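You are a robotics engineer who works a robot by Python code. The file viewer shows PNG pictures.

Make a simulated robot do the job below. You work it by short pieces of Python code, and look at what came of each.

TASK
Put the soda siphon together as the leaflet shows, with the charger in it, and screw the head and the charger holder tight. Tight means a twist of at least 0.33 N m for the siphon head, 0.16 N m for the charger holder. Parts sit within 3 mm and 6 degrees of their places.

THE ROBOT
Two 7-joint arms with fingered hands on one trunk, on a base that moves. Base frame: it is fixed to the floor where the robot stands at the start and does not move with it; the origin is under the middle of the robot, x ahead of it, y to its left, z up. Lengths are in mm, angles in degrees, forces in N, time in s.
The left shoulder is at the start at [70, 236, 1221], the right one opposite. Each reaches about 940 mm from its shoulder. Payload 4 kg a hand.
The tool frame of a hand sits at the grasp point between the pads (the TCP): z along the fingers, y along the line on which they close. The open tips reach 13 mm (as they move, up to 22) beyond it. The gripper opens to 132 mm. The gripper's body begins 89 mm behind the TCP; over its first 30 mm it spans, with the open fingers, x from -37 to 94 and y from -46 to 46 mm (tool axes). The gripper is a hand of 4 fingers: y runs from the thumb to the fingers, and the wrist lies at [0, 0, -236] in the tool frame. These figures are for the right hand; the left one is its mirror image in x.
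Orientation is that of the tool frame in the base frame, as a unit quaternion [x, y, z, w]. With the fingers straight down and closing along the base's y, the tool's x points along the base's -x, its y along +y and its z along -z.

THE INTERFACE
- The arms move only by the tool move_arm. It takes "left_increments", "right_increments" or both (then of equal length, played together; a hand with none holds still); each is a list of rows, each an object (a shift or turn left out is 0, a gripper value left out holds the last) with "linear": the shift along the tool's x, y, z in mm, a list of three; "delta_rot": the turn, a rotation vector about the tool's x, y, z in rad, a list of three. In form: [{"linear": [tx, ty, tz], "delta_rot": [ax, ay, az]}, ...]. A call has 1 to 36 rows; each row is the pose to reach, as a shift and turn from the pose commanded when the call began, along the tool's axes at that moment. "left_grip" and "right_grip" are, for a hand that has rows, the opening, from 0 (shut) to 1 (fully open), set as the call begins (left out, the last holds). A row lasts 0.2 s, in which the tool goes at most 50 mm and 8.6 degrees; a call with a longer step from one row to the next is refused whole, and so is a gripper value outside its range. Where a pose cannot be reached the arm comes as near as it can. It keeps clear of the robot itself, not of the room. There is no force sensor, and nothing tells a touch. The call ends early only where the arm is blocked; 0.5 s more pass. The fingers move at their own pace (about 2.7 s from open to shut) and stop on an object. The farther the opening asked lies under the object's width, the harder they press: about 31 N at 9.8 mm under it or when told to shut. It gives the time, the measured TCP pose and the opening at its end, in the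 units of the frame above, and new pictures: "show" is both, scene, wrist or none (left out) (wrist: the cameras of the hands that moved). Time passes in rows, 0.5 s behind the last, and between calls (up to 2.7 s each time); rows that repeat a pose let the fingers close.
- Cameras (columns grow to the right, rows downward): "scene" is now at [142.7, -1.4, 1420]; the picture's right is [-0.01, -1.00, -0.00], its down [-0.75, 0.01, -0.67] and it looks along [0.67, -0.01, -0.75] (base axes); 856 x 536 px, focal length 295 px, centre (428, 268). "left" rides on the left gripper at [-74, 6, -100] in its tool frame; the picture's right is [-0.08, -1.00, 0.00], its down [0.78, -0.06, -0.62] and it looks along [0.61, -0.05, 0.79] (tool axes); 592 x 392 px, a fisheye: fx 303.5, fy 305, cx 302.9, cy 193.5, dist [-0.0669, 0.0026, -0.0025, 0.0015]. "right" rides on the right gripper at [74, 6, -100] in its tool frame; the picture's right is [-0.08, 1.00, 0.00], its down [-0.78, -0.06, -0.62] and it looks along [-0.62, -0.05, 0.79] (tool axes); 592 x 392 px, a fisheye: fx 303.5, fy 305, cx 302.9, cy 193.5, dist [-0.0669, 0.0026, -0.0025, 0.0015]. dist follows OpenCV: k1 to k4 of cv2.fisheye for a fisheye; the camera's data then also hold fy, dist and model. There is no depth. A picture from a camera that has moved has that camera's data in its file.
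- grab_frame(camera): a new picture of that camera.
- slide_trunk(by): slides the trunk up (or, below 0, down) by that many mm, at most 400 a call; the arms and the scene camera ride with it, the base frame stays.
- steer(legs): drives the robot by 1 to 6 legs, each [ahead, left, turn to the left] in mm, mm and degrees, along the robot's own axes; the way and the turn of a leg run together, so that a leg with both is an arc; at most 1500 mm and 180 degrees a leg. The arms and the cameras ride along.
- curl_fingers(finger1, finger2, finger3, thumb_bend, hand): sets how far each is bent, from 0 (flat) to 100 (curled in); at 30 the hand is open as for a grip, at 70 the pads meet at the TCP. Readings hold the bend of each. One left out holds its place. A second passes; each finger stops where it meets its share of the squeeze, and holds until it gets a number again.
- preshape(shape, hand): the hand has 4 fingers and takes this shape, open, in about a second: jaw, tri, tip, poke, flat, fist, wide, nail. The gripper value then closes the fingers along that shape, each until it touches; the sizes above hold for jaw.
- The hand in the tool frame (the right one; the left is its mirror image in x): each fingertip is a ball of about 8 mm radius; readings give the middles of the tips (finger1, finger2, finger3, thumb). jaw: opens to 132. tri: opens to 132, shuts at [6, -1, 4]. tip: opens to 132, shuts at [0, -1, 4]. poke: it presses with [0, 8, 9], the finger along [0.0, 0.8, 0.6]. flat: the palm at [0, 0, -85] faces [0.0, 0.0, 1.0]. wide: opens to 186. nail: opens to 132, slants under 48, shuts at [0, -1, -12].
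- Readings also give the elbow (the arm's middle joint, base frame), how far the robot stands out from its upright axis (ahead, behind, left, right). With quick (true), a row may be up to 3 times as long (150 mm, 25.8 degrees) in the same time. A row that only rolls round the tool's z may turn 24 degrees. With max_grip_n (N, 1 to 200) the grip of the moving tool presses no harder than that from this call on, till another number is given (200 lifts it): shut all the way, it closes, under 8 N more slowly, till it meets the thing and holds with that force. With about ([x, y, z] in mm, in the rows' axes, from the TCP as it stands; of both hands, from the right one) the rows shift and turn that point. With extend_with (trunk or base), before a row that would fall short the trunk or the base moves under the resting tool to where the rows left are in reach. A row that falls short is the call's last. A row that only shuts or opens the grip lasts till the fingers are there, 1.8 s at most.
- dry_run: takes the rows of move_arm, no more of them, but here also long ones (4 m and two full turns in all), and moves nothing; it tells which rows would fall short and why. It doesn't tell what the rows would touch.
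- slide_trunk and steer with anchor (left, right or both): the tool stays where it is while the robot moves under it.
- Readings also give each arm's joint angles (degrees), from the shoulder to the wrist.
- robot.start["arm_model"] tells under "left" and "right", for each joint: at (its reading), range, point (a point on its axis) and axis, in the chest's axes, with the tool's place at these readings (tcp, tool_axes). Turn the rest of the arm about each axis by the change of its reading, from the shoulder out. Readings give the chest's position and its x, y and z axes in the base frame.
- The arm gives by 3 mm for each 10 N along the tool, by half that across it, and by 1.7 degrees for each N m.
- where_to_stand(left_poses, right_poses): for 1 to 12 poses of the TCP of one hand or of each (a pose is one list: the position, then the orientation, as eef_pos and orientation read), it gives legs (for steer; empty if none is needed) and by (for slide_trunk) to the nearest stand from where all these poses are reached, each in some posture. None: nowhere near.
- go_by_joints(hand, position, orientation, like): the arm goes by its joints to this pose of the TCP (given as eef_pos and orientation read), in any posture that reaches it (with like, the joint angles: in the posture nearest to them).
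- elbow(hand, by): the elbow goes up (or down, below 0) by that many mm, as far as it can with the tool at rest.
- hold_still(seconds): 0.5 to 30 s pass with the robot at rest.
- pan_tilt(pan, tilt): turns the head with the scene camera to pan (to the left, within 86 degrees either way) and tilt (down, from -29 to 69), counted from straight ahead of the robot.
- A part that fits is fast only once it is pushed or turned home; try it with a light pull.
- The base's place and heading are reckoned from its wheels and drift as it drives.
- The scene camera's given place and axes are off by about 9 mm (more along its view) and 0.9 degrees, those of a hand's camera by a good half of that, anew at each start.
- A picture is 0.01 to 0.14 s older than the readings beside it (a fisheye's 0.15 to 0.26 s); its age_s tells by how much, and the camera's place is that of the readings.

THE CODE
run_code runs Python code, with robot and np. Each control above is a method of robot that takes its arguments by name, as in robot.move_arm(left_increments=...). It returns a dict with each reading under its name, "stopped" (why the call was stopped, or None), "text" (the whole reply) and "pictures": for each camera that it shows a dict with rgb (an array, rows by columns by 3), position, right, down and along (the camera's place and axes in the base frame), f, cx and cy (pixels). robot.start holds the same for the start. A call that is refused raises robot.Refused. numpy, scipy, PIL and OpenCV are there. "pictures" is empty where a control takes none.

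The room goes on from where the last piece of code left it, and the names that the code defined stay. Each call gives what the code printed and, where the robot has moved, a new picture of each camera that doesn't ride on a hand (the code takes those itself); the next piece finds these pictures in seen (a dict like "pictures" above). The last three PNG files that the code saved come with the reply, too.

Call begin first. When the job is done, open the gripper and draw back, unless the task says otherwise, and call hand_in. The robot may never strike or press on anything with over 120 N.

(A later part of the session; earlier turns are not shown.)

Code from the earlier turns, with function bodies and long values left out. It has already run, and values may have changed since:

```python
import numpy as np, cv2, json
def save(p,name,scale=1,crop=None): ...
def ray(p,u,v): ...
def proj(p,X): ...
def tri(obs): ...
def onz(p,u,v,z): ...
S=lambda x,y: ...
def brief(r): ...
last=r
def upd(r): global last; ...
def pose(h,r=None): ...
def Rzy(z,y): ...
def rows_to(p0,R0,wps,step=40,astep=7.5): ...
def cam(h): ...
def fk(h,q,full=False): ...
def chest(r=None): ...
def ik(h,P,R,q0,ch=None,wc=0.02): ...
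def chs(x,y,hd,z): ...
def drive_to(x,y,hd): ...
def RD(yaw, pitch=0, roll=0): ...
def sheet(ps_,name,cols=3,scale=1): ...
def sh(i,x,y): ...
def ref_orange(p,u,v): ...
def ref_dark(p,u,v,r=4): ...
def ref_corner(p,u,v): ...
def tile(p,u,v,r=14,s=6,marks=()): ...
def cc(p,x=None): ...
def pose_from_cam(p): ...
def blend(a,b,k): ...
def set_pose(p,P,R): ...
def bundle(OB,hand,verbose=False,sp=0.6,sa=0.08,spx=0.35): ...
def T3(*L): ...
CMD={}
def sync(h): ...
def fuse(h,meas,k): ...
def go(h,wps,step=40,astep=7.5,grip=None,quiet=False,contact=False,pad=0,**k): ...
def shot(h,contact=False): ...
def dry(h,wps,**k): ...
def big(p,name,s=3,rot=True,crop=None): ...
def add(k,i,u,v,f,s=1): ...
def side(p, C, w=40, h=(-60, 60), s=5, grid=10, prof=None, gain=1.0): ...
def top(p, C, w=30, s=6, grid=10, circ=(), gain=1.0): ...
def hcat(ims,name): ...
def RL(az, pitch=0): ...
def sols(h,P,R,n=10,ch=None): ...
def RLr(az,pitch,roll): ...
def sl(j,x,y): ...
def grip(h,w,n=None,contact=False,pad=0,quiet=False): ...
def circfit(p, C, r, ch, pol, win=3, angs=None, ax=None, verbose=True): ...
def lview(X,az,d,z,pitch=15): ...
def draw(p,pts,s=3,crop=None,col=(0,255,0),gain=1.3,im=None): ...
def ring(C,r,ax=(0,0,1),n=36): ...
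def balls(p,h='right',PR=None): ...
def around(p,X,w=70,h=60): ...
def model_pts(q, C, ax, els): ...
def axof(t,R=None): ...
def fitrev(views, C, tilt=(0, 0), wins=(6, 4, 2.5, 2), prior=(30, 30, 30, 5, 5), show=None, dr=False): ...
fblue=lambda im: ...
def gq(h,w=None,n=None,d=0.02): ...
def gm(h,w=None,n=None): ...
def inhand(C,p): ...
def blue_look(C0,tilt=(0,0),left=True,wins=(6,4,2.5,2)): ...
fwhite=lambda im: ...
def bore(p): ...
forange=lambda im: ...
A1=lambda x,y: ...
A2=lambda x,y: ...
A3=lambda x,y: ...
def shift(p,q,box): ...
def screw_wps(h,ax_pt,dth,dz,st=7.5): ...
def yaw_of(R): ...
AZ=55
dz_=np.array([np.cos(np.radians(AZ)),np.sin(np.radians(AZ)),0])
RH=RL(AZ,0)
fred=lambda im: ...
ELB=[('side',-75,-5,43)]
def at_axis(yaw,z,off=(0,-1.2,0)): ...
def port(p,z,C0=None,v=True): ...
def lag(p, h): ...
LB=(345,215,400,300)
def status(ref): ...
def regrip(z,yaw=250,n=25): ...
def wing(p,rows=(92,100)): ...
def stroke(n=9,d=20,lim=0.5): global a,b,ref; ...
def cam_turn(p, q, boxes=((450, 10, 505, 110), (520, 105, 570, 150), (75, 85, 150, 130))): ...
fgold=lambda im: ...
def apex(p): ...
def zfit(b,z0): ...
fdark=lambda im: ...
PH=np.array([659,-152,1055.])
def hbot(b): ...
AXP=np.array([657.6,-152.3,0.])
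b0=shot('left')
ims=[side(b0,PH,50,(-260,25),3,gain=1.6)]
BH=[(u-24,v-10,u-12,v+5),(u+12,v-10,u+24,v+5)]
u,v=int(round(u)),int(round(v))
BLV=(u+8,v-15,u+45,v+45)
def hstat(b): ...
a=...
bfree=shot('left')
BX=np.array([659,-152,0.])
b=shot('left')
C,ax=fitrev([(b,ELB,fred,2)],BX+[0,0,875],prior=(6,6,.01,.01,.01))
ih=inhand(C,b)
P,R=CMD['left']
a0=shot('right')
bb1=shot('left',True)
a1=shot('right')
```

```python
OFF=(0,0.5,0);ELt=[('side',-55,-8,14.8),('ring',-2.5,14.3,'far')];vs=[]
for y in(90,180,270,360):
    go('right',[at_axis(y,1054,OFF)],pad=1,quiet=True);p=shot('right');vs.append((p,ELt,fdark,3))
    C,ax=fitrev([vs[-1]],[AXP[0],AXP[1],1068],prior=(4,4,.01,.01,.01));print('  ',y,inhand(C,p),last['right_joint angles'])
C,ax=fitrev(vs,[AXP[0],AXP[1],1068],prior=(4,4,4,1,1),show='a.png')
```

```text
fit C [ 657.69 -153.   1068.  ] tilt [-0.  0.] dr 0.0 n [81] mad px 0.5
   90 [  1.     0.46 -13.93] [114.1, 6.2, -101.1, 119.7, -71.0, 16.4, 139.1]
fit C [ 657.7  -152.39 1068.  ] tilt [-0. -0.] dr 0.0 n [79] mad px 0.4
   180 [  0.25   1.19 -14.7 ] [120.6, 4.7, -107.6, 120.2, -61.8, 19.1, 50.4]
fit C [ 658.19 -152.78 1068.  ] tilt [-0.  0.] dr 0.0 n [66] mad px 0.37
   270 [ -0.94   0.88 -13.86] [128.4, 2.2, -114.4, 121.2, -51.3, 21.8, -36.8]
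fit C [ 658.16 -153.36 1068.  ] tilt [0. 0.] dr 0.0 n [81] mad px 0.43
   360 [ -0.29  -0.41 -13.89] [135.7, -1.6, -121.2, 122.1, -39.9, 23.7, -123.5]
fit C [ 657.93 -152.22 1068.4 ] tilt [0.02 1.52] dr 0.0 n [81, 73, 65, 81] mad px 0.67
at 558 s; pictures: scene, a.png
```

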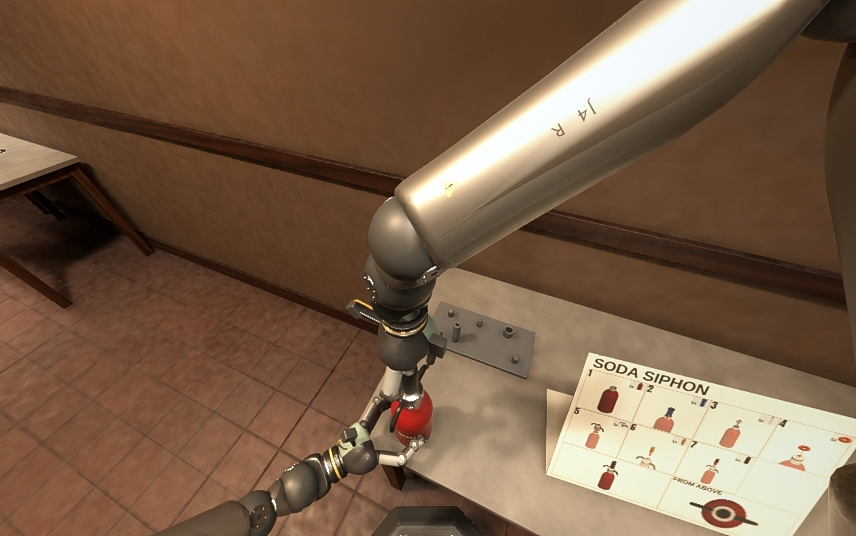

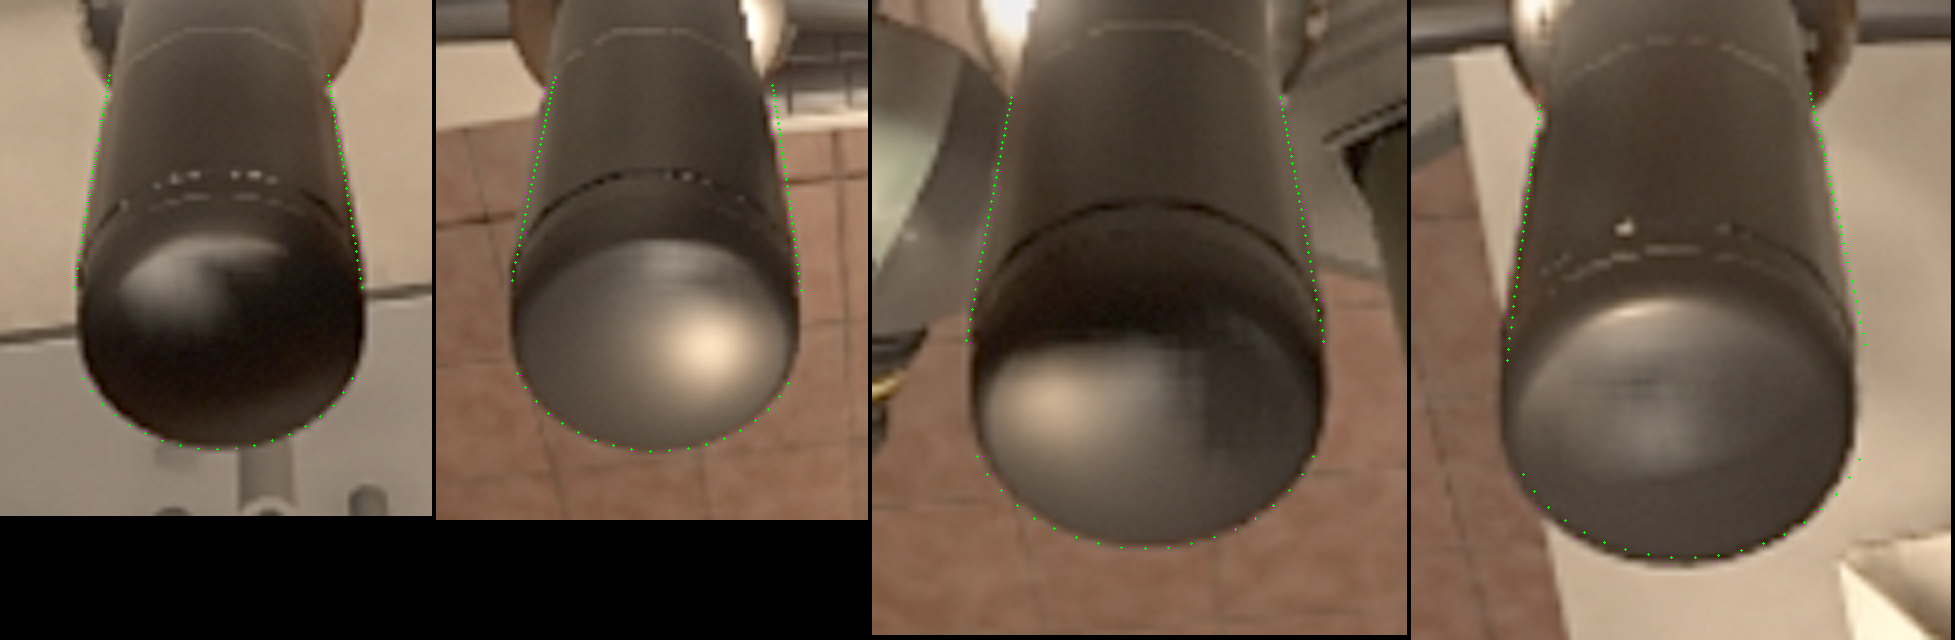

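```python
AXP=np.array([657.9,-152.8,0.])
go('right',[at_axis(360,1054,OFF)],pad=1,quiet=True)
bU=shot('left',True)
def tqL(b):
    c=cam_turn(bU,b);return -np.mean([x[0] for x in c])/0.82/1.7
def hstatus():
    a=shot('right',True);b=shot('left',True);t=np.array(last['right_fingertips'])
    print(f"yaw {yaw_of(CMD['right'][1]):.0f} d {a['P']-CMD['right'][0]} lagR {lag(a,'right'):.2f} lagL {lag(b,'left'):.2f} tqL {tqL(b):.3f} j7 {last['right_joint angles'][6]} y {t[:,1]}",'label',shift(bU,b,LB)[:2])
    return a,b
def hstroke(n,d=20,lim=0.12):
    global a,b
    a,b=hstatus();ims=[draw(a,[],1,(210,0,400,250))];t0=tqL(b)
    go('right',[(CMD['right'][0]+[0,0,-0.7],None)],contact=True,quiet=True);hit=False
    for i in range(n):
        go('right',screw_wps('right',AXP,-d,-1.9*d/360),astep=8,pad=1,contact=True,quiet=True);a,b=hstatus()
        if i%2: ims.append(draw(a,[],1,(210,0,400,250)))
        if tqL(b)>lim or lag(a,'right')>0.75 or abs(shift(bU,b,LB)[0])>5: hit=True;break
        if last['right_joint angles'][6]>150: break
    hcat(ims,'a.png');return hit
grip('right',0,n=25,pad=5)
print(hstroke(14))
```

```text
w 13.0 [[22.8, -1.7, 1.9], [0.2, 22.8, 5.1], [-23.6, 0.6, 1.7], [0.7, -17.1, 2.4]] [74.0, 61.0, 74.0, 64.0] None
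yaw 360 d [-0.07 -1.27 -0.25] lagR 0.00 lagL 0.15 tqL 0.024 j7 -123.3 y [ -1.7  22.8   0.6 -17.1] label [0. 0.]
yaw 340 d [-0.18  0.01 -0.76] lagR 0.16 lagL 0.03 tqL 0.041 j7 -103.9 y [ -8.8  24.9  -7.4 -14. ] label [ 0.2 -1.8]
yaw 320 d [0.51 0.21 0.14] lagR -0.19 lagL -0.02 tqL 0.062 j7 -84.7 y [ -8.8  24.9  -9.1 -14. ] label [ 0.4 -2. ]
yaw 300 d [-0.08  0.39 -0.12] lagR -0.05 lagL 0.00 tqL 0.105 j7 -65.5 y [ -8.9  25.2  -9.1 -14. ] label [ 0.6 -1.4]
yaw 280 d [-1.34 -0.14  0.18] lagR -0.14 lagL -0.08 tqL 0.093 j7 -46.2 y [ -9.6  25.2 -10.  -15.3] label [ 1. -1.]
yaw 260 d [-0.51  0.16  1.1 ] lagR -0.14 lagL -0.04 tqL 0.110 j7 -27.0 y [ -9.6  23.4 -10.  -15.3] label [ 1.4 -0.2]
yaw 240 d [-0.53  1.19 -0.06] lagR -0.02 lagL -0.01 tqL 0.124 j7 -7.9 y [-10.   23.4 -10.  -15.3] label [ 1.6 -0.2]
True
at 569 s; pictures: scene, a.png
```

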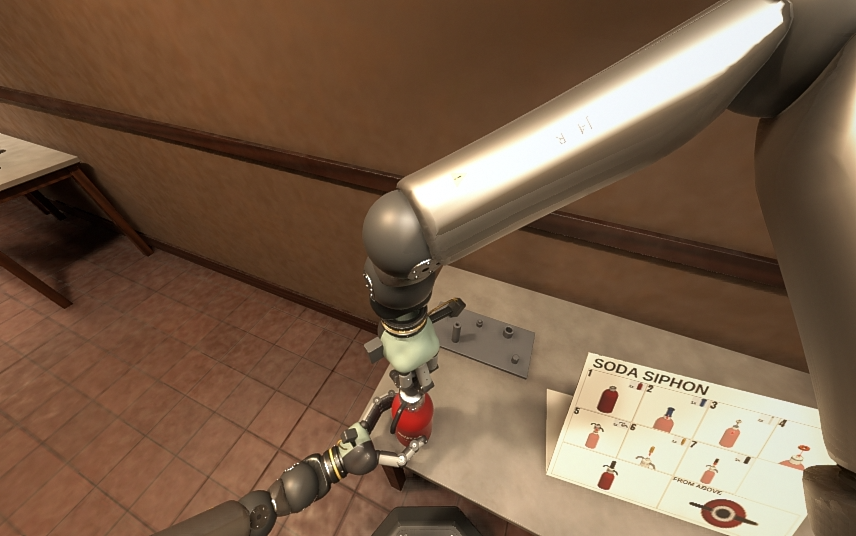

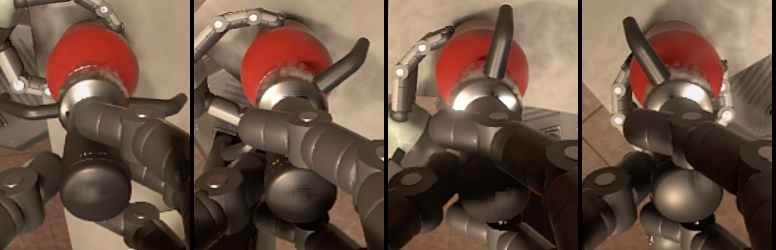

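```python
P,R=CMD['right'];go('right',[(P+[0,0,0.7],R)],contact=True,quiet=True)
grip('right',50,pad=3);a,b=hstatus()
C,ax=fitrev([(a,ELt,fdark,3)],[AXP[0],AXP[1],1067.6],prior=(4,4,.01,.01,.01));print(inhand(C,a))
bU=shot('left',True)
OFF=(0,-0.5,0);AXP[:2]=C[:2]*0.5+AXP[:2]*0.5
go('right',[at_axis(240,1053.5,OFF)],pad=1)
grip('right',20,n=25,pad=6);a,b=hstatus()
upd(robot.hold_still(seconds=2));a,b=hstatus();hcat([draw(a,[],3,(200,20,400,270),gain=1.5)],'a.png')
```

```text
w 51.3 [[23.2, 32.2, 5.6], [-0.2, 36.9, 5.5], [-22.9, 33.1, 4.5], [0.3, -34.9, 3.1]] [55.0, 53.0, 55.0, 55.0] None
yaw 240 d [-0.42  0.46  0.24] lagR 0.16 lagL 0.03 tqL 0.045 j7 -7.9 y [ 32.2  36.9  33.1 -34.9] label [1.2 0.2]
fit C [ 658.83 -152.95 1067.6 ] tilt [-0. -0.] dr 0.0 n [61] mad px 0.33
[  0.22   2.01 -13.97]
right [ 658.9 -152.  1055. ] err [0.1  1.13 1.5 ] ang [ 0.02 -0.26  0.1 ] w 50.1 J [125.1, 3.3, -111.5, 121.1, -56.0, 20.6, -7.7]
w 21.3 [[23.2, 14.8, 5.6], [-0.8, 19.8, 5.9], [-23.2, 16.5, 5.3], [-0.6, -21.5, 3.0]] [66.0, 62.0, 65.0, 63.0] None
yaw 240 d [-0.2   0.26  0.25] lagR 0.09 lagL 0.01 tqL 0.041 j7 -7.7 y [ 14.8  19.8  16.5 -21.5] label [0.2 0. ]
yaw 240 d [-0.15  0.26  0.35] lagR 0.09 lagL 0.07 tqL 0.038 j7 -7.7 y [ 14.8  19.8  16.5 -21.3] label [0. 0.]
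at 577 s; pictures: scene, a.png
```

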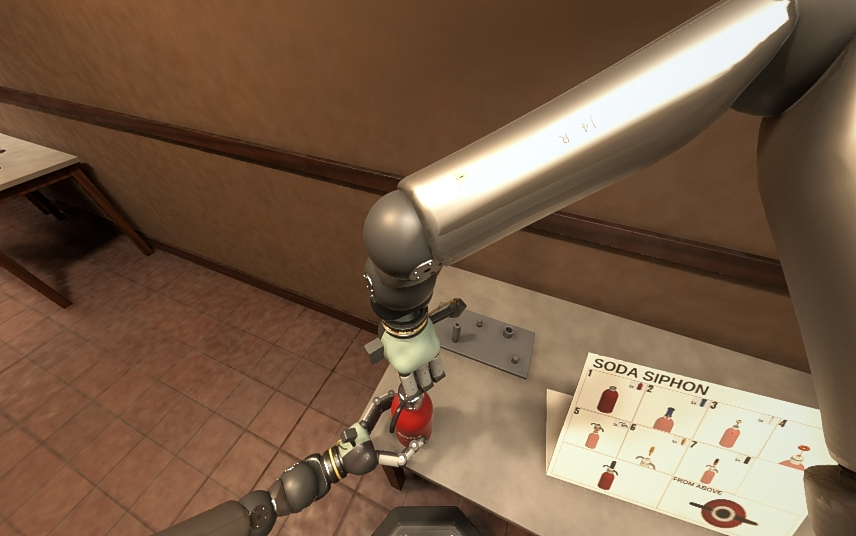

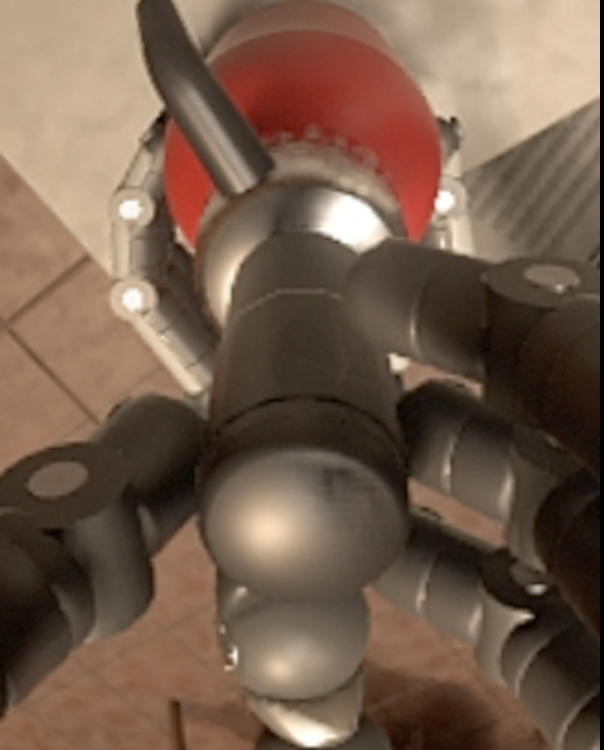

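```python
print(hstroke(9,lim=0.16))
```

```text
yaw 240 d [-0.15  0.26  0.35] lagR 0.09 lagL 0.07 tqL 0.038 j7 -7.7 y [ 14.8  19.8  16.5 -21.3] label [0. 0.]
yaw 220 d [-0.26 -0.22 -0.05] lagR 0.28 lagL -0.02 tqL 0.038 j7 11.5 y [ 13.7  20.9  16.5 -20.4] label [0.  0.2]
yaw 200 d [-0.16 -0.19  0.08] lagR 0.14 lagL -0.05 tqL 0.057 j7 31.4 y [ 14.9  20.8  16.5 -22.2] label [0.  0.4]
yaw 180 d [-0.05  0.54 -0.26] lagR 0.02 lagL -0.04 tqL 0.069 j7 50.7 y [ 13.9  20.7  15.3 -20.4] label [0.  0.4]
yaw 160 d [-0.22  0.21  0.48] lagR 0.07 lagL -0.05 tqL 0.043 j7 70.4 y [ 13.1  20.7  14.6 -20.4] label [-0.2  0.6]
yaw 140 d [-1.09  0.42 -0.02] lagR -0.13 lagL -0.04 tqL 0.043 j7 90.2 y [ 14.5  19.7  16.2 -20.8] label [-0.2  0.4]
yaw 120 d [-1.37 -0.11 -0.04] lagR -0.11 lagL -0.03 tqL 0.026 j7 109.5 y [ 14.5  19.7  14.9 -20.8] label [-0.4  0.6]
yaw 100 d [-1.31  0.74 -0.21] lagR -0.07 lagL -0.02 tqL 0.033 j7 129.1 y [ 15.2  19.7  14.9 -22.2] label [-0.2  0.2]
yaw 80 d [0.29 1.07 0.7 ] lagR 0.05 lagL -0.03 tqL 0.043 j7 148.6 y [ 15.2  19.7  14.9 -22.2] label [-0.4  0.4]
yaw 60 d [0.26 0.46 0.81] lagR -0.01 lagL 0.01 tqL 0.036 j7 169.0 y [ 15.2  19.7  14.9 -22.2] label [-0.4  0.2]
False
at 589 s; pictures: scene, a.png
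```

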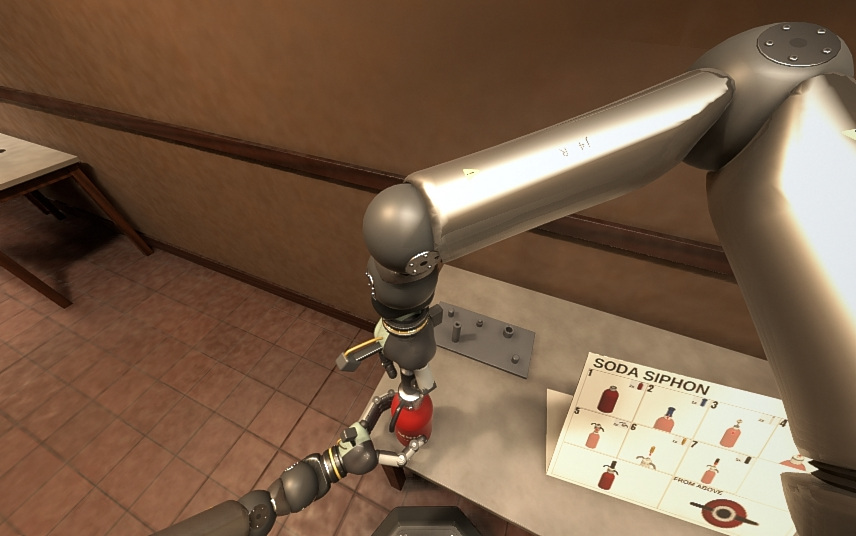

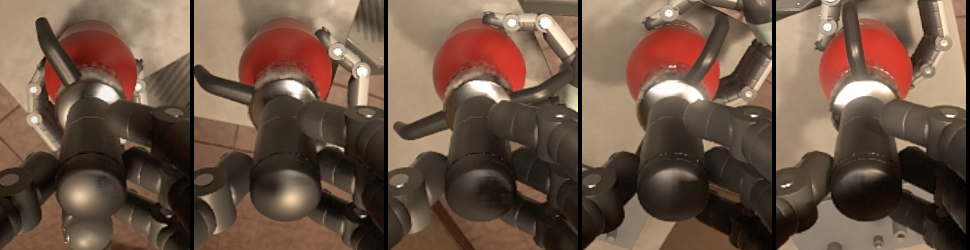

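```python
def hregrip(z,w=20,n=25):
    global bU
    P,R=CMD['right'];go('right',[(P+[0,0,0.7],R)],contact=True,quiet=True)
    grip('right',52,pad=3,quiet=True);vs=[];y0=yaw_of(R)
    for y in(90,180,270,360):
        if y<y0-25: continue
        go('right',[at_axis(y,z,OFF)],pad=1,quiet=True);p=shot('right');vs.append((p,ELt,fdark,3))
    C,ax=fitrev(vs,[AXP[0],AXP[1],z+14],prior=(4,4,4,.01,.01))
    if len(vs)>=3 and np.linalg.norm(C[:2]-AXP[:2])<3: AXP[:2]=C[:2]
    go('right',[at_axis(360,z,OFF)],pad=1,quiet=True);bU=shot('left',True)
    grip('right',w,n=n,pad=6)
hregrip(1052.5);print(hstroke(14,lim=0.14))
```

```text
fit C [ 658.89 -153.16 1067.09] tilt [ 0. -0.] dr 0.0 n [81, 72, 56, 81] mad px 0.39
w 21.1 [[22.8, 15.1, 4.8], [-0.1, 21.4, 6.3], [-23.3, 15.0, 3.8], [-0.7, -18.8, 3.1]] [66.0, 62.0, 66.0, 64.0] None
yaw 360 d [ 0.26 -1.2   0.03] lagR -0.12 lagL 0.01 tqL -0.038 j7 -121.3 y [ 15.1  21.4  15.  -18.8] label [-0.2 -0.8]
yaw 340 d [-0.29 -0.22  1.54] lagR -0.09 lagL -0.01 tqL -0.005 j7 -102.6 y [ 16.4  21.4  16.8 -20. ] label [-0.4 -0.4]
yaw 320 d [-1.07  0.54  0.89] lagR 0.08 lagL -0.04 tqL -0.002 j7 -83.2 y [ 15.2  21.4  16.2 -20.1] label [-0.2 -1. ]
yaw 300 d [-0.72 -0.13  0.38] lagR -0.28 lagL 0.01 tqL -0.000 j7 -64.0 y [ 15.9  21.4  16.9 -19.4] label [-0.4 -0.4]
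yaw 280 d [-0.62  0.38  1.02] lagR -0.26 lagL -0.01 tqL 0.012 j7 -44.7 y [ 15.9  21.4  16.9 -19.4] label [-0.2 -0.4]
yaw 260 d [-1.99  0.22  0.48] lagR -0.33 lagL -0.07 tqL 0.014 j7 -25.0 y [ 15.9  21.4  16.9 -19.4] label [-0.2 -0.2]
yaw 240 d [-2.08  0.37  1.04] lagR -0.05 lagL -0.07 tqL 0.007 j7 -6.0 y [ 15.9  21.4  16.9 -19.4] label [-0.2 -0.2]
yaw 220 d [-1.37  0.58  0.33] lagR 0.01 lagL 0.02 tqL 0.007 j7 13.0 y [ 15.9  21.4  16.9 -19.4] label [-0.2  0. ]
yaw 200 d [-0.2   0.59  0.84] lagR -0.01 lagL -0.10 tqL 0.014 j7 32.7 y [ 15.9  21.4  16.9 -19.4] label [-0.2  0. ]
yaw 180 d [-1.04  0.94 -0.12] lagR -0.07 lagL 0.04 tqL -0.005 j7 52.0 y [ 15.9  21.9  16.9 -19.4] label [-0.2  0. ]
yaw 160 d [0.06 1.49 0.9 ] lagR 0.00 lagL 0.03 tqL -0.000 j7 71.7 y [ 15.9  21.9  16.9 -19.4] label [-0.2  0. ]
yaw 140 d [-1.34  0.62 -0.12] lagR -0.07 lagL 0.04 tqL -0.002 j7 91.0 y [ 15.9  21.9  16.9 -19.4] label [-0.4  0.2]
yaw 120 d [-0.84  1.09  0.61] lagR 0.14 lagL 0.05 tqL -0.024 j7 110.3 y [ 15.9  21.9  16.9 -19.4] label [-0.6  0.2]
yaw 100 d [-1.28  0.61  0.68] lagR -0.19 lagL 0.02 tqL -0.026 j7 130.1 y [ 15.9  21.9  16.9 -19.4] label [-0.6  0.2]
yaw 80 d [0.9  0.16 1.32] lagR -0.12 lagL 0.09 tqL -0.048 j7 149.9 y [ 15.9  21.9  16.9 -19.4] label [-0.6  0. ]
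False
at 619 s; pictures: scene, a.png
```

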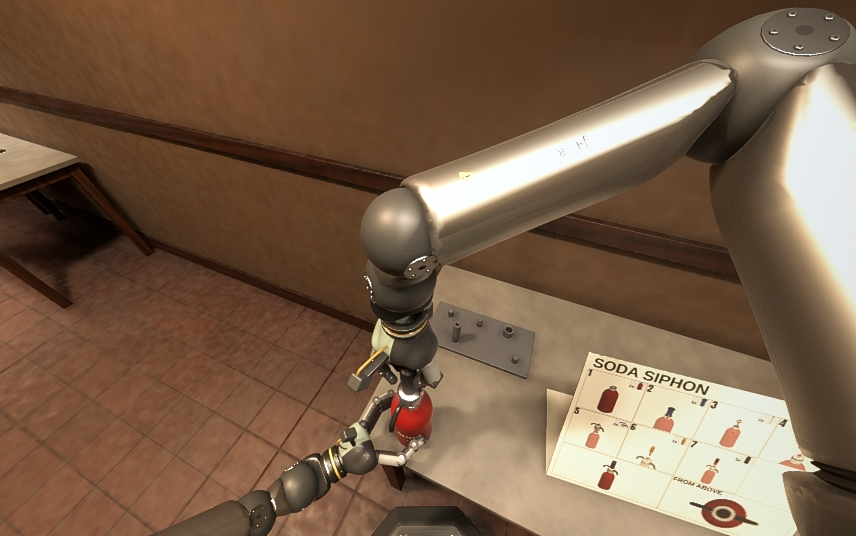

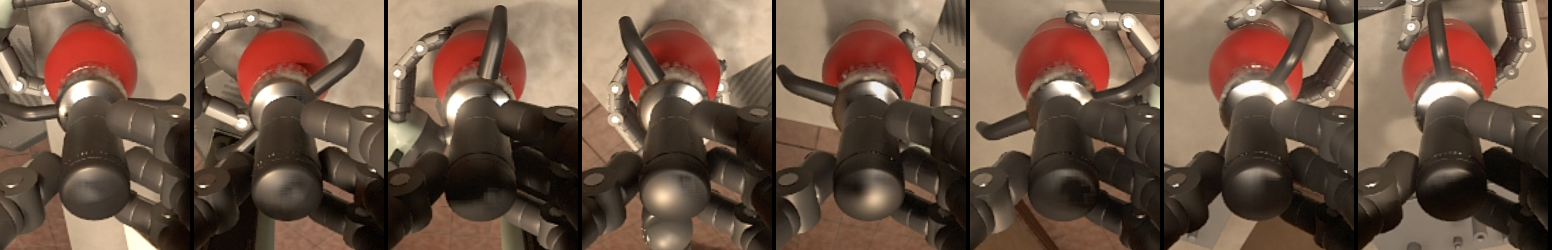

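```python
hregrip(1051.2);print(hstroke(14,lim=0.10))
```

```text
fit C [ 658.97 -153.59 1065.51] tilt [-0.  0.] dr 0.0 n [80, 78, 67, 80] mad px 0.42
w 21.8 [[22.6, 15.5, 4.0], [0.5, 20.7, 6.6], [-22.6, 15.2, 3.6], [0.0, -20.1, 3.1]] [66.0, 62.0, 67.0, 63.0] None
yaw 360 d [-0.37 -0.11 -0.13] lagR -0.04 lagL 0.01 tqL 0.012 j7 -121.8 y [ 15.5  20.7  15.2 -20.1] label [-0.2 -0.6]
yaw 340 d [-0.34  0.01  0.91] lagR -0.12 lagL 0.07 tqL 0.022 j7 -102.4 y [ 15.9  21.1  16.1 -20.8] label [-0.2 -0.4]
yaw 320 d [0.15 0.08 0.63] lagR -0.15 lagL 0.04 tqL 0.038 j7 -83.3 y [ 14.8  21.1  15.  -20.5] label [-0.2 -0.4]
yaw 300 d [-0.58 -0.17 -0.42] lagR 0.02 lagL -0.02 tqL 0.043 j7 -64.2 y [ 14.8  21.1  15.  -19.5] label [-0.2 -0.2]
yaw 280 d [-1.1  -0.28  0.2 ] lagR -0.13 lagL -0.06 tqL 0.048 j7 -44.8 y [ 16.7  21.1  15.9 -20.8] label [ 0.  -0.2]
yaw 260 d [-1.27  0.32 -0.14] lagR -0.05 lagL -0.10 tqL 0.050 j7 -25.6 y [ 16.7  21.1  15.1 -20.8] label [-0.2 -0.2]
yaw 240 d [-1.85  0.67  1.09] lagR -0.08 lagL -0.06 tqL 0.043 j7 -6.4 y [ 16.7  21.   15.7 -20.8] label [-0.2  0. ]
yaw 220 d [-0.41  0.69  0.62] lagR 0.01 lagL -0.06 tqL 0.065 j7 13.0 y [ 16.4  21.   17.2 -20.8] label [-0.2  0. ]
yaw 200 d [-0.66  1.15  0.22] lagR 0.05 lagL -0.00 tqL 0.065 j7 32.4 y [ 16.4  21.   17.2 -20.8] label [-0.2  0.2]
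yaw 180 d [-0.26  1.65  0.8 ] lagR -0.23 lagL 0.04 tqL 0.062 j7 52.2 y [ 16.4  21.   17.2 -20.8] label [-0.2  0.2]
yaw 160 d [-1.58  0.63  0.05] lagR -0.11 lagL 0.04 tqL 0.053 j7 71.4 y [ 16.4  20.4  17.2 -22.2] label [-0.2  0.4]
yaw 140 d [-0.46  0.52  0.2 ] lagR -0.09 lagL -0.05 tqL 0.036 j7 91.1 y [ 16.4  20.4  17.2 -22.2] label [-0.2  0. ]
yaw 120 d [-0.54  1.01  0.38] lagR -0.16 lagL 0.00 tqL 0.041 j7 110.6 y [ 16.4  21.   17.2 -22.2] label [-0.2  0. ]
yaw 100 d [0.87 0.83 1.57] lagR -0.02 lagL 0.03 tqL 0.045 j7 129.9 y [ 16.4  21.   17.2 -22.2] label [-0.2  0. ]
yaw 80 d [1.31 0.14 1.81] lagR -0.12 lagL -0.05 tqL 0.048 j7 149.6 y [ 16.4  21.   17.2 -22.2] label [-0.4  0. ]
False
at 651 s; pictures: scene, a.png
```

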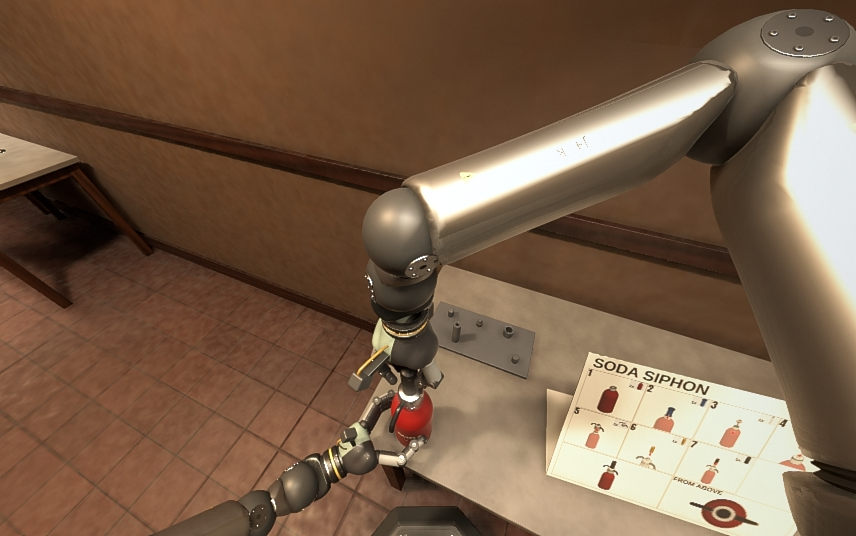

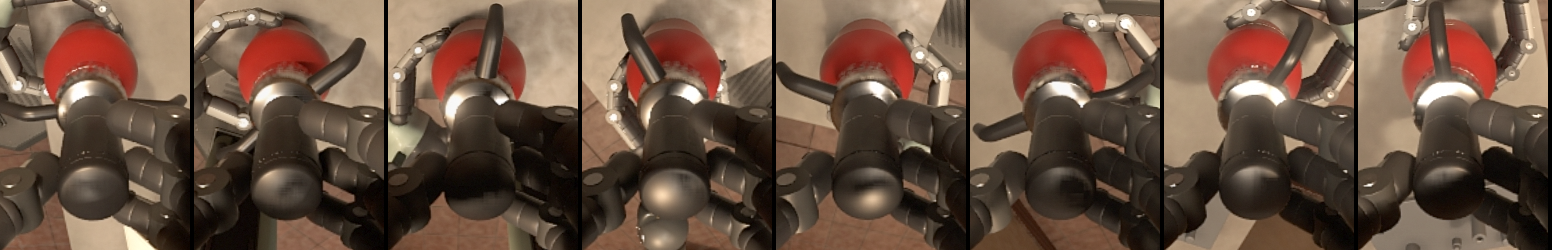

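```python
hregrip(1049.8);print(hstroke(14,lim=0.10))
```

```text
fit C [ 658.99 -154.12 1064.35] tilt [-0.  0.] dr 0.0 n [77, 68, 63, 71] mad px 0.49
w 22.6 [[23.3, 15.5, 3.5], [-0.3, 21.9, 5.0], [-22.4, 15.7, 4.3], [0.5, -21.0, 3.3]] [66.0, 62.0, 65.0, 63.0] None
yaw 360 d [ 0.13 -0.25  0.42] lagR -0.07 lagL 0.04 tqL -0.005 j7 -121.6 y [ 15.5  21.9  15.7 -21. ] label [-0.2 -0.2]
yaw 340 d [-0.07 -1.12  1.39] lagR 0.08 lagL 0.05 tqL 0.017 j7 -102.7 y [ 15.2  22.2  17.2 -20. ] label [-0.2 -0.2]
yaw 320 d [-0.14 -0.43  1.18] lagR -0.20 lagL 0.05 tqL 0.017 j7 -83.2 y [ 15.2  22.2  17.2 -21.5] label [-0.2 -0.2]
yaw 300 d [-0.1  -0.92  0.72] lagR 0.09 lagL 0.01 tqL 0.043 j7 -64.4 y [ 15.2  22.2  15.6 -20.7] label [ 0.  -0.4]
yaw 280 d [ 0.08 -1.08  1.26] lagR -0.01 lagL -0.04 tqL 0.045 j7 -44.7 y [ 15.2  22.1  15.6 -20.5] label [ 0.2 -0.4]
yaw 260 d [-0.74 -0.8   1.22] lagR -0.05 lagL -0.08 tqL 0.050 j7 -25.4 y [ 14.6  22.1  15.5 -19.8] label [ 0.  -0.2]
yaw 240 d [-0.82 -1.18  1.08] lagR 0.02 lagL -0.05 tqL 0.067 j7 -6.2 y [ 15.   21.3  16.4 -19.8] label [0.2 0. ]
yaw 220 d [-1.21 -0.44  0.71] lagR 0.14 lagL -0.05 tqL 0.067 j7 13.4 y [ 14.   21.3  16.4 -19. ] label [0.4 0. ]
yaw 200 d [-0.92  0.72  0.3 ] lagR 0.08 lagL -0.08 tqL 0.062 j7 32.6 y [ 15.2  21.3  16.4 -19.8] label [0.4 0.2]
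yaw 180 d [-1.47  0.35  0.55] lagR 0.02 lagL -0.07 tqL 0.053 j7 52.0 y [ 15.2  21.3  16.4 -20.5] label [0.2 0.6]
yaw 160 d [0.07 1.61 0.11] lagR -0.00 lagL -0.05 tqL 0.043 j7 71.7 y [ 15.2  21.3  16.4 -20. ] label [0.2 0.4]
yaw 140 d [-0.52  1.66  0.84] lagR -0.01 lagL -0.06 tqL 0.053 j7 90.9 y [ 15.2  21.3  16.4 -20. ] label [0.2 0.6]
yaw 120 d [-0.71  1.6   2.07] lagR -0.19 lagL -0.06 tqL 0.036 j7 110.6 y [ 15.2  21.3  16.4 -20. ] label [0.2 0.6]
yaw 100 d [-0.31  0.55  1.4 ] lagR 0.07 lagL -0.08 tqL 0.036 j7 130.1 y [ 15.2  21.3  16.4 -20. ] label [0.  0.6]
yaw 80 d [1.02 0.78 0.64] lagR 0.12 lagL 0.05 tqL 0.017 j7 149.3 y [ 15.2  21.3  16.4 -20. ] label [0.  0.4]
False
at 684 s; pictures: scene, a.png
```

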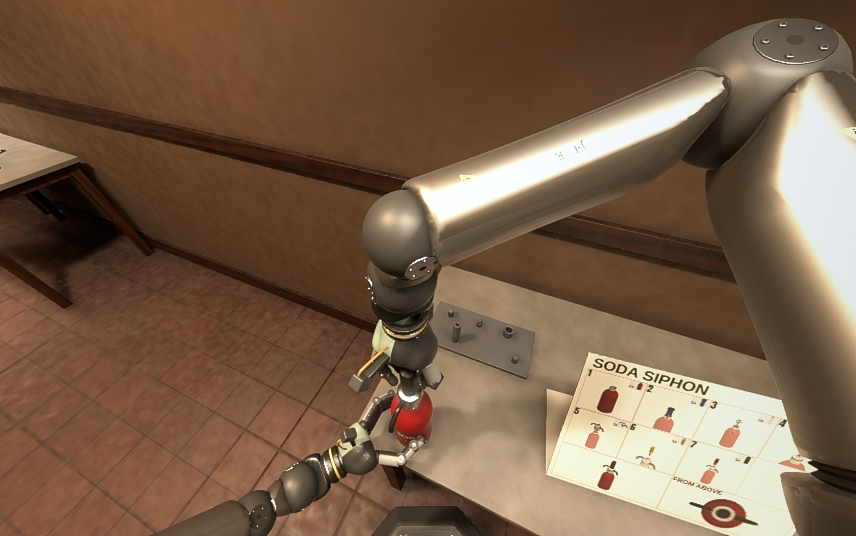

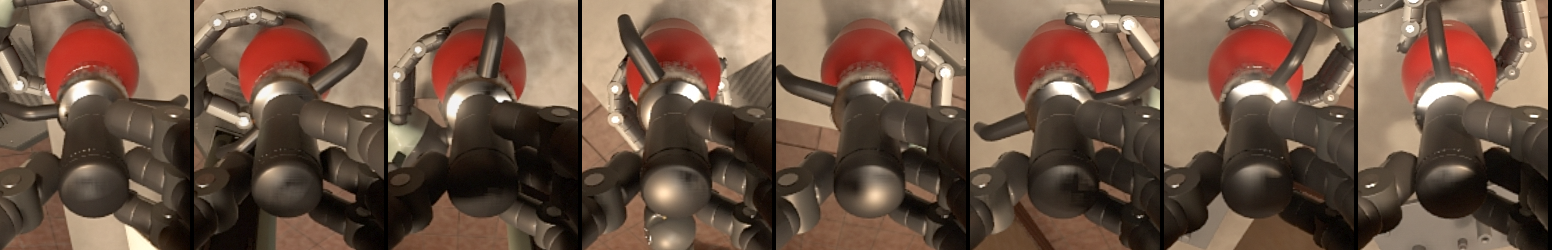

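```python
hregrip(1048.5);print(hstroke(14,lim=0.10))
```

```text
fit C [ 658.72 -153.57 1062.76] tilt [0. 0.] dr 0.0 n [77, 54, 57, 78] mad px 0.58
w 21.5 [[23.4, 15.7, 3.8], [-0.4, 19.8, 4.9], [-23.1, 15.3, 3.5], [0.8, -20.2, 3.4]] [66.0, 63.0, 66.0, 63.0] None
yaw 360 d [-0.12 -0.81 -0.35] lagR -0.21 lagL 0.08 tqL 0.072 j7 -121.6 y [ 15.7  19.8  15.3 -20.2] label [-0.6  0. ]
yaw 340 d [-0.77 -0.7   0.83] lagR -0.12 lagL -0.00 tqL 0.096 j7 -102.6 y [ 15.7  19.9  16.  -19.9] label [-0.8  0. ]
yaw 320 d [-0.22 -1.2   0.81] lagR 0.15 lagL -0.05 tqL 0.115 j7 -83.6 y [ 14.8  19.9  16.  -19.9] label [-0.4 -0.2]
True
at 703 s; pictures: scene, a.png
```

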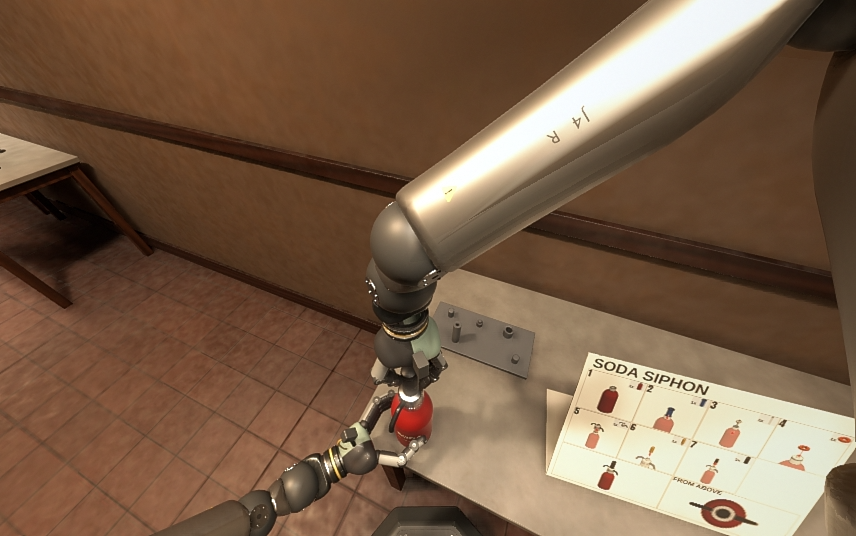

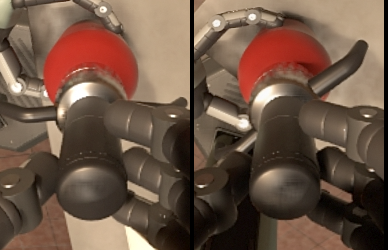

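```python
go('right',[(CMD['right'][0]+[0,0,0.7],None)],contact=True,quiet=True)
print(hstroke(16,d=15,lim=0.2))
```

```text
yaw 320 d [-0.26 -1.13  0.01] lagR 0.18 lagL -0.00 tqL 0.105 j7 -83.6 y [ 14.8  19.4  15.5 -19.9] label [-0.4 -0.2]
yaw 305 d [-0.22 -0.72  0.74] lagR 0.05 lagL -0.11 tqL 0.084 j7 -69.0 y [ 14.8  20.4  15.1 -21. ] label [-0.4  0. ]
yaw 290 d [-0.75 -1.36  1.21] lagR 0.04 lagL -0.00 tqL 0.115 j7 -54.5 y [ 14.8  20.4  16.9 -20.8] label [-0.2 -0.2]
yaw 275 d [-0.98 -0.18  0.09] lagR 0.17 lagL -0.05 tqL 0.110 j7 -40.2 y [ 14.8  20.4  14.6 -20.9] label [0. 0.]
yaw 260 d [-1.56 -0.4   0.76] lagR 0.14 lagL -0.09 tqL 0.139 j7 -25.7 y [ 14.8  21.   15.8 -21.2] label [-0.2  0. ]
yaw 245 d [-1.27 -1.06  1.14] lagR -0.08 lagL -0.11 tqL 0.155 j7 -10.9 y [ 15.6  20.2  16.9 -22.5] label [ 0.  -1.2]
yaw 230 d [-0.55 -0.33  0.58] lagR -0.11 lagL -0.01 tqL 0.160 j7 3.4 y [ 16.5  20.2  15.2 -22.5] label [ 0.  -0.8]
yaw 215 d [-1.46  0.32  0.5 ] lagR 0.03 lagL -0.10 tqL 0.163 j7 18.1 y [ 16.   20.2  16.2 -21.5] label [ 0.6 -2. ]
yaw 200 d [-1.18  0.04  0.68] lagR -0.20 lagL -0.06 tqL 0.175 j7 32.9 y [ 16.   19.1  16.2 -20.6] label [ 1.2 -2.4]
yaw 185 d [-1.39  1.13  0.47] lagR 0.03 lagL -0.16 tqL 0.201 j7 47.2 y [ 16.   17.3  16.2 -20.6] label [ 1.6 -2.4]
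True
at 713 s; pictures: scene, a.png
```

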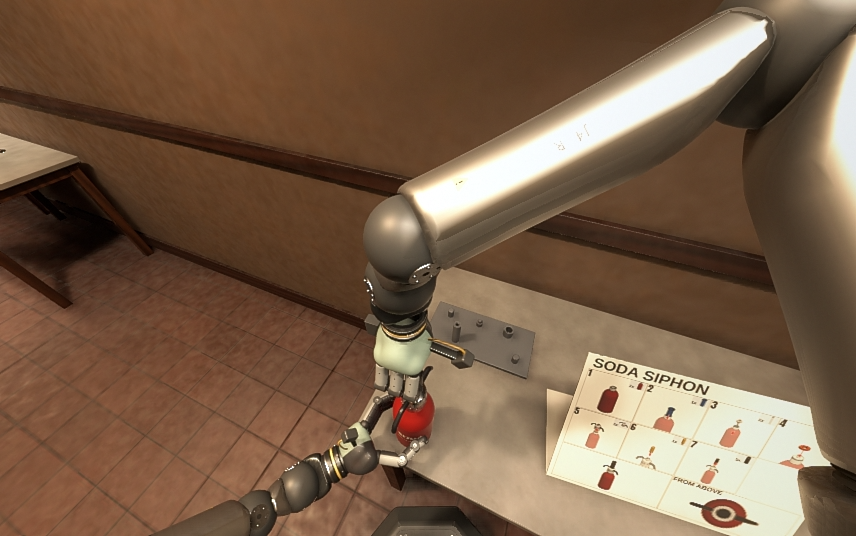

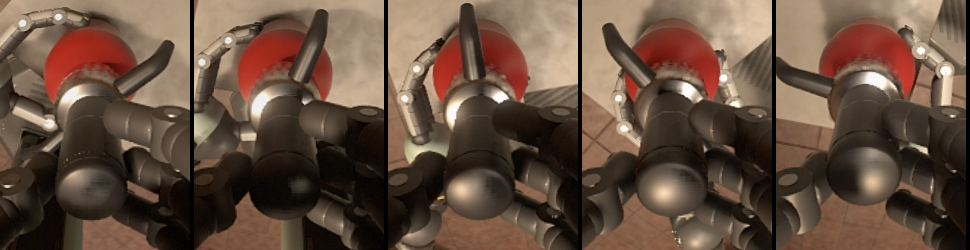

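```python
P,R=CMD['right']
C,ax=fitrev([(a,ELt,fdark,3)],a['P']+R.apply([6,0,-14]),prior=(4,4,.01,.01,.01));ih=inhand(C,a);print(ih,C)
d=AXP[:2]-C[:2];print(d)
go('right',[(P+[d[0]*0.8,d[1]*0.8,1.0],R)],step=1.5,pad=1,contact=True);a,b=hstatus()
grip('right',56,pad=3);go('right',[at_axis(185,1100,OFF)],step=15,pad=1);a,b=hstatus()
grip('left',132,pad=4)
P,R=CMD['left'];go('left',[(P+R.apply([0,0,-95]),R,20),(BX-dz_*125+[0,0,900],RL(AZ,5)),lview(PH,65,235,1005,15)],pad=1)
b=shot('left');hcat([side(b,PH,50,(-290,25),3,gain=1.6),side(b,PH,30,(-90,20),8,gain=1.8)],'a.png')
```

```text
fit C [ 667.07 -151.69 1061.34] tilt [0. 0.] dr -0.0 n [55] mad px 0.21
[  9.59  -0.41 -14.04] [ 667.07 -151.69 1061.34]
[-8.35 -1.88]
right [ 653.4 -155.1 1048.2] err [1.21 0.4  0.32] ang [0.2  0.24 0.32] w 21.8 J [122.9, 2.7, -110.3, 120.1, -57.8, 19.1, 47.0]
yaw 185 d [0.75 0.49 0.55] lagR 0.25 lagL -0.09 tqL 0.139 j7 47.0 y [ 16.   17.3  16.2 -20.6] label [ 1.  -1.4]
w 55.9 [[23.2, 36.5, 4.8], [-0.6, 35.7, 5.2], [-23.4, 36.2, 4.5], [-0.5, -37.1, 3.3]] [53.0, 53.0, 53.0, 53.0] None
right [ 660.1 -153.8 1099.3] err [ 1.34  0.27 -0.7 ] ang [0.22 0.24 0.27] w 55.9 J [128.5, 6.1, -106.1, 121.0, -59.7, 26.4, 46.7]
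yaw 185 d [-0.18 -0.12 -0.15] lagR 0.19 lagL 0.04 tqL 0.105 j7 46.7 y [ 36.5  35.7  36.2 -37.1] label [-0.4 -1. ]
w 132.2 [[-23.1, 74.3, 5.1], [0.4, 74.5, 5.1], [23.1, 73.7, 5.8], [-0.2, -76.4, 4.4]] [30.0, 30.0, 30.0, 29.0] None
left [ 613.8 -262.4  957.8] err [-0.24  0.22 -1.6 ] ang [-0.1  -0.21  0.15] w 132.2 J [-25.6, 60.0, -57.0, 116.4, 35.9, 45.4, 114.6]
at 723 s; pictures: scene, a.png
```

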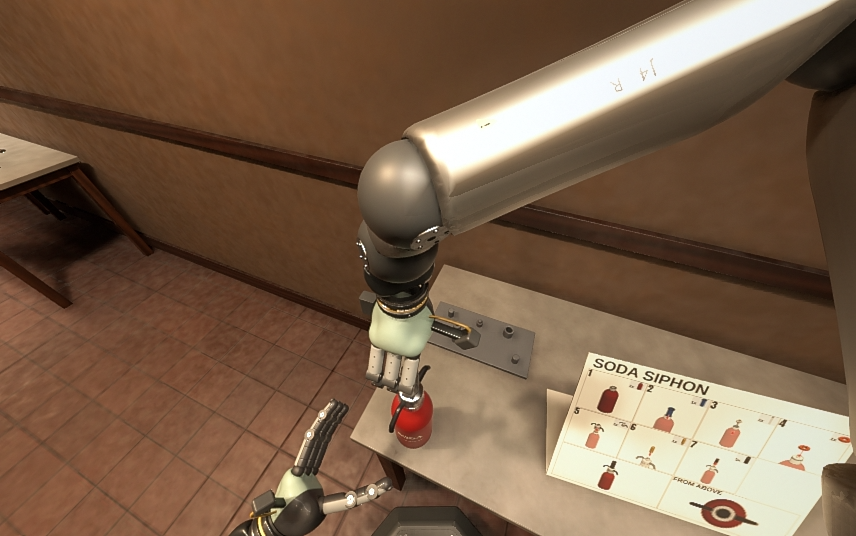

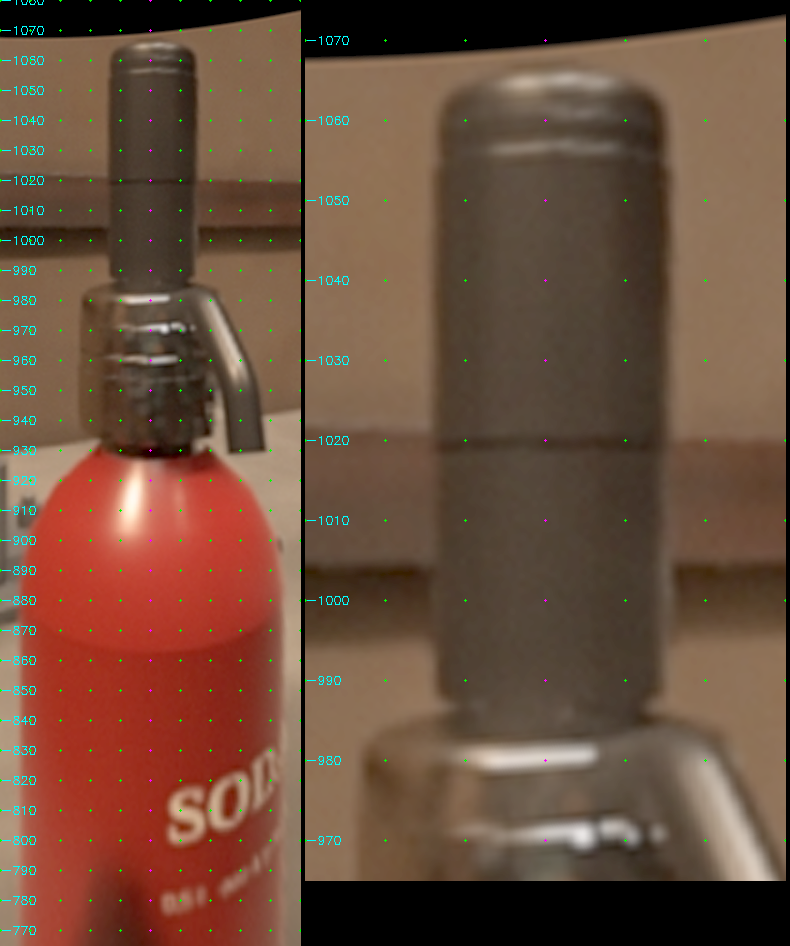

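```python
BX=np.array([659.3,-152.8,0.])
go('left',[(BX-dz_*125+[0,0,900],RL(AZ,5)),(BX-dz_*100+[0,0,838],RH),(BX-dz_*45+[0,0,838],RH,15)],pad=1)
b=shot('left');C,ax=fitrev([(b,ELB,fred,2)],BX+[0,0,875],prior=(6,6,.01,.01,.01));ih=inhand(C,b);print(ih)
assert abs(ih[1])<5 and 42<ih[2]<58
P,R=CMD['left'];go('left',[(P+R.apply([0,ih[1]+0.8,ih[2]-7]),R)],step=12,pad=1)
grip('left',100,pad=2);grip('left',0,n=30,pad=6)
OFF=(0,-0.7,0);vs=[]
go('right',[at_axis(185,1048,OFF)],step=12,pad=1,quiet=True)
for y in(130,220,310):
    go('right',[at_axis(y,1048,OFF)],pad=1,quiet=True);vs.append((shot('right'),ELt,fdark,3))
C,ax=fitrev(vs,[AXP[0],AXP[1],1062],prior=(4,4,2,.01,.01));AXP[:2]=C[:2]
go('right',[at_axis(310,1048,OFF)],pad=1);bU=shot('left',True);aU=shot('right',True);print('unloaded',lag(aU,'right'),lag(bU,'left'))
grip('right',34,n=31,pad=3)
r=upd(robot.curl_fingers(finger1=70,finger3=70,hand='right'));print(r['right_fingertips'],r['right_bend'])
r=upd(robot.curl_fingers(finger2=80,thumb_bend=80,hand='right'));print(r['right_fingertips'],r['right_bend'],r['right_width'])
upd(robot.hold_still(seconds=1.5));a,b=hstatus();hcat([draw(a,[],3,(200,20,400,270),gain=1.5)],'a.png')
```

```text
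left [ 631.9 -190.4  838. ] err [-1.59 -0.74  0.  ] ang [ 0.14  0.07 -0.28] w 132.2 J [-8.3, 51.6, -59.3, 101.3, 12.6, 35.5, 113.1]
fit C [ 661.13 -153.63  875.  ] tilt [ 0. -0.] dr -0.0 n [85] mad px 0.17
[-37.01  -2.11  45.69]
left [ 656.3 -160.8  839.5] err [-0.27 -2.02  1.51] ang [0.2  0.01 0.02] w 132.2 J [-4.6, 47.7, -61.3, 100.9, 11.5, 31.4, 112.5]
w 99.0 [[-23.4, 57.9, 5.3], [0.6, 57.8, 5.0], [22.3, 56.9, 5.1], [0.1, -58.1, 3.6]] [40.0, 40.0, 40.0, 41.0] None
w 76.8 [[-23.0, 48.7, 5.4], [-0.2, 49.2, 4.5], [22.7, 48.9, 5.4], [0.1, -45.7, 3.1]] [45.0, 45.0, 45.0, 48.0] None
fit C [ 658.6  -154.15 1061.7 ] tilt [0. 0.] dr -0.0 n [64, 80, 58] mad px 0.4
right [ 659.  -153.4 1047.2] err [-0.14  0.3  -0.8 ] ang [ 0.1  -0.05 -0.31] w 55.9 J [133.7, -1.2, -120.5, 122.1, -41.9, 22.5, -73.6]
unloaded -0.24818248728034004 0.1470227030863447
w 33.9 [[23.0, 25.5, 5.1], [1.0, 25.2, 4.3], [-23.1, 23.4, 4.4], [-0.1, -27.2, 4.5]] [60.0, 60.0, 60.0, 59.0] None
[[22.4, 8.9, 5.5], [1.0, 25.2, 4.3], [-23.5, 8.4, 5.5], [-0.1, -27.2, 4.5]] [69.0, 60.0, 70.0, 60.0]
[[22.4, 8.9, 5.5], [-0.6, 32.1, 5.9], [-23.5, 8.4, 5.5], [0.2, -7.2, -1.1]] [70.0, 56.0, 70.0, 68.0] 13.6
yaw 310 d [-0.26 -0.29 -0.89] lagR 0.04 lagL 0.05 tqL 0.029 j7 -73.8 y [ 8.9 32.4  8.4 -5.7] label [ 1.  -5.6]
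at 747 s; pictures: scene, a.png
```

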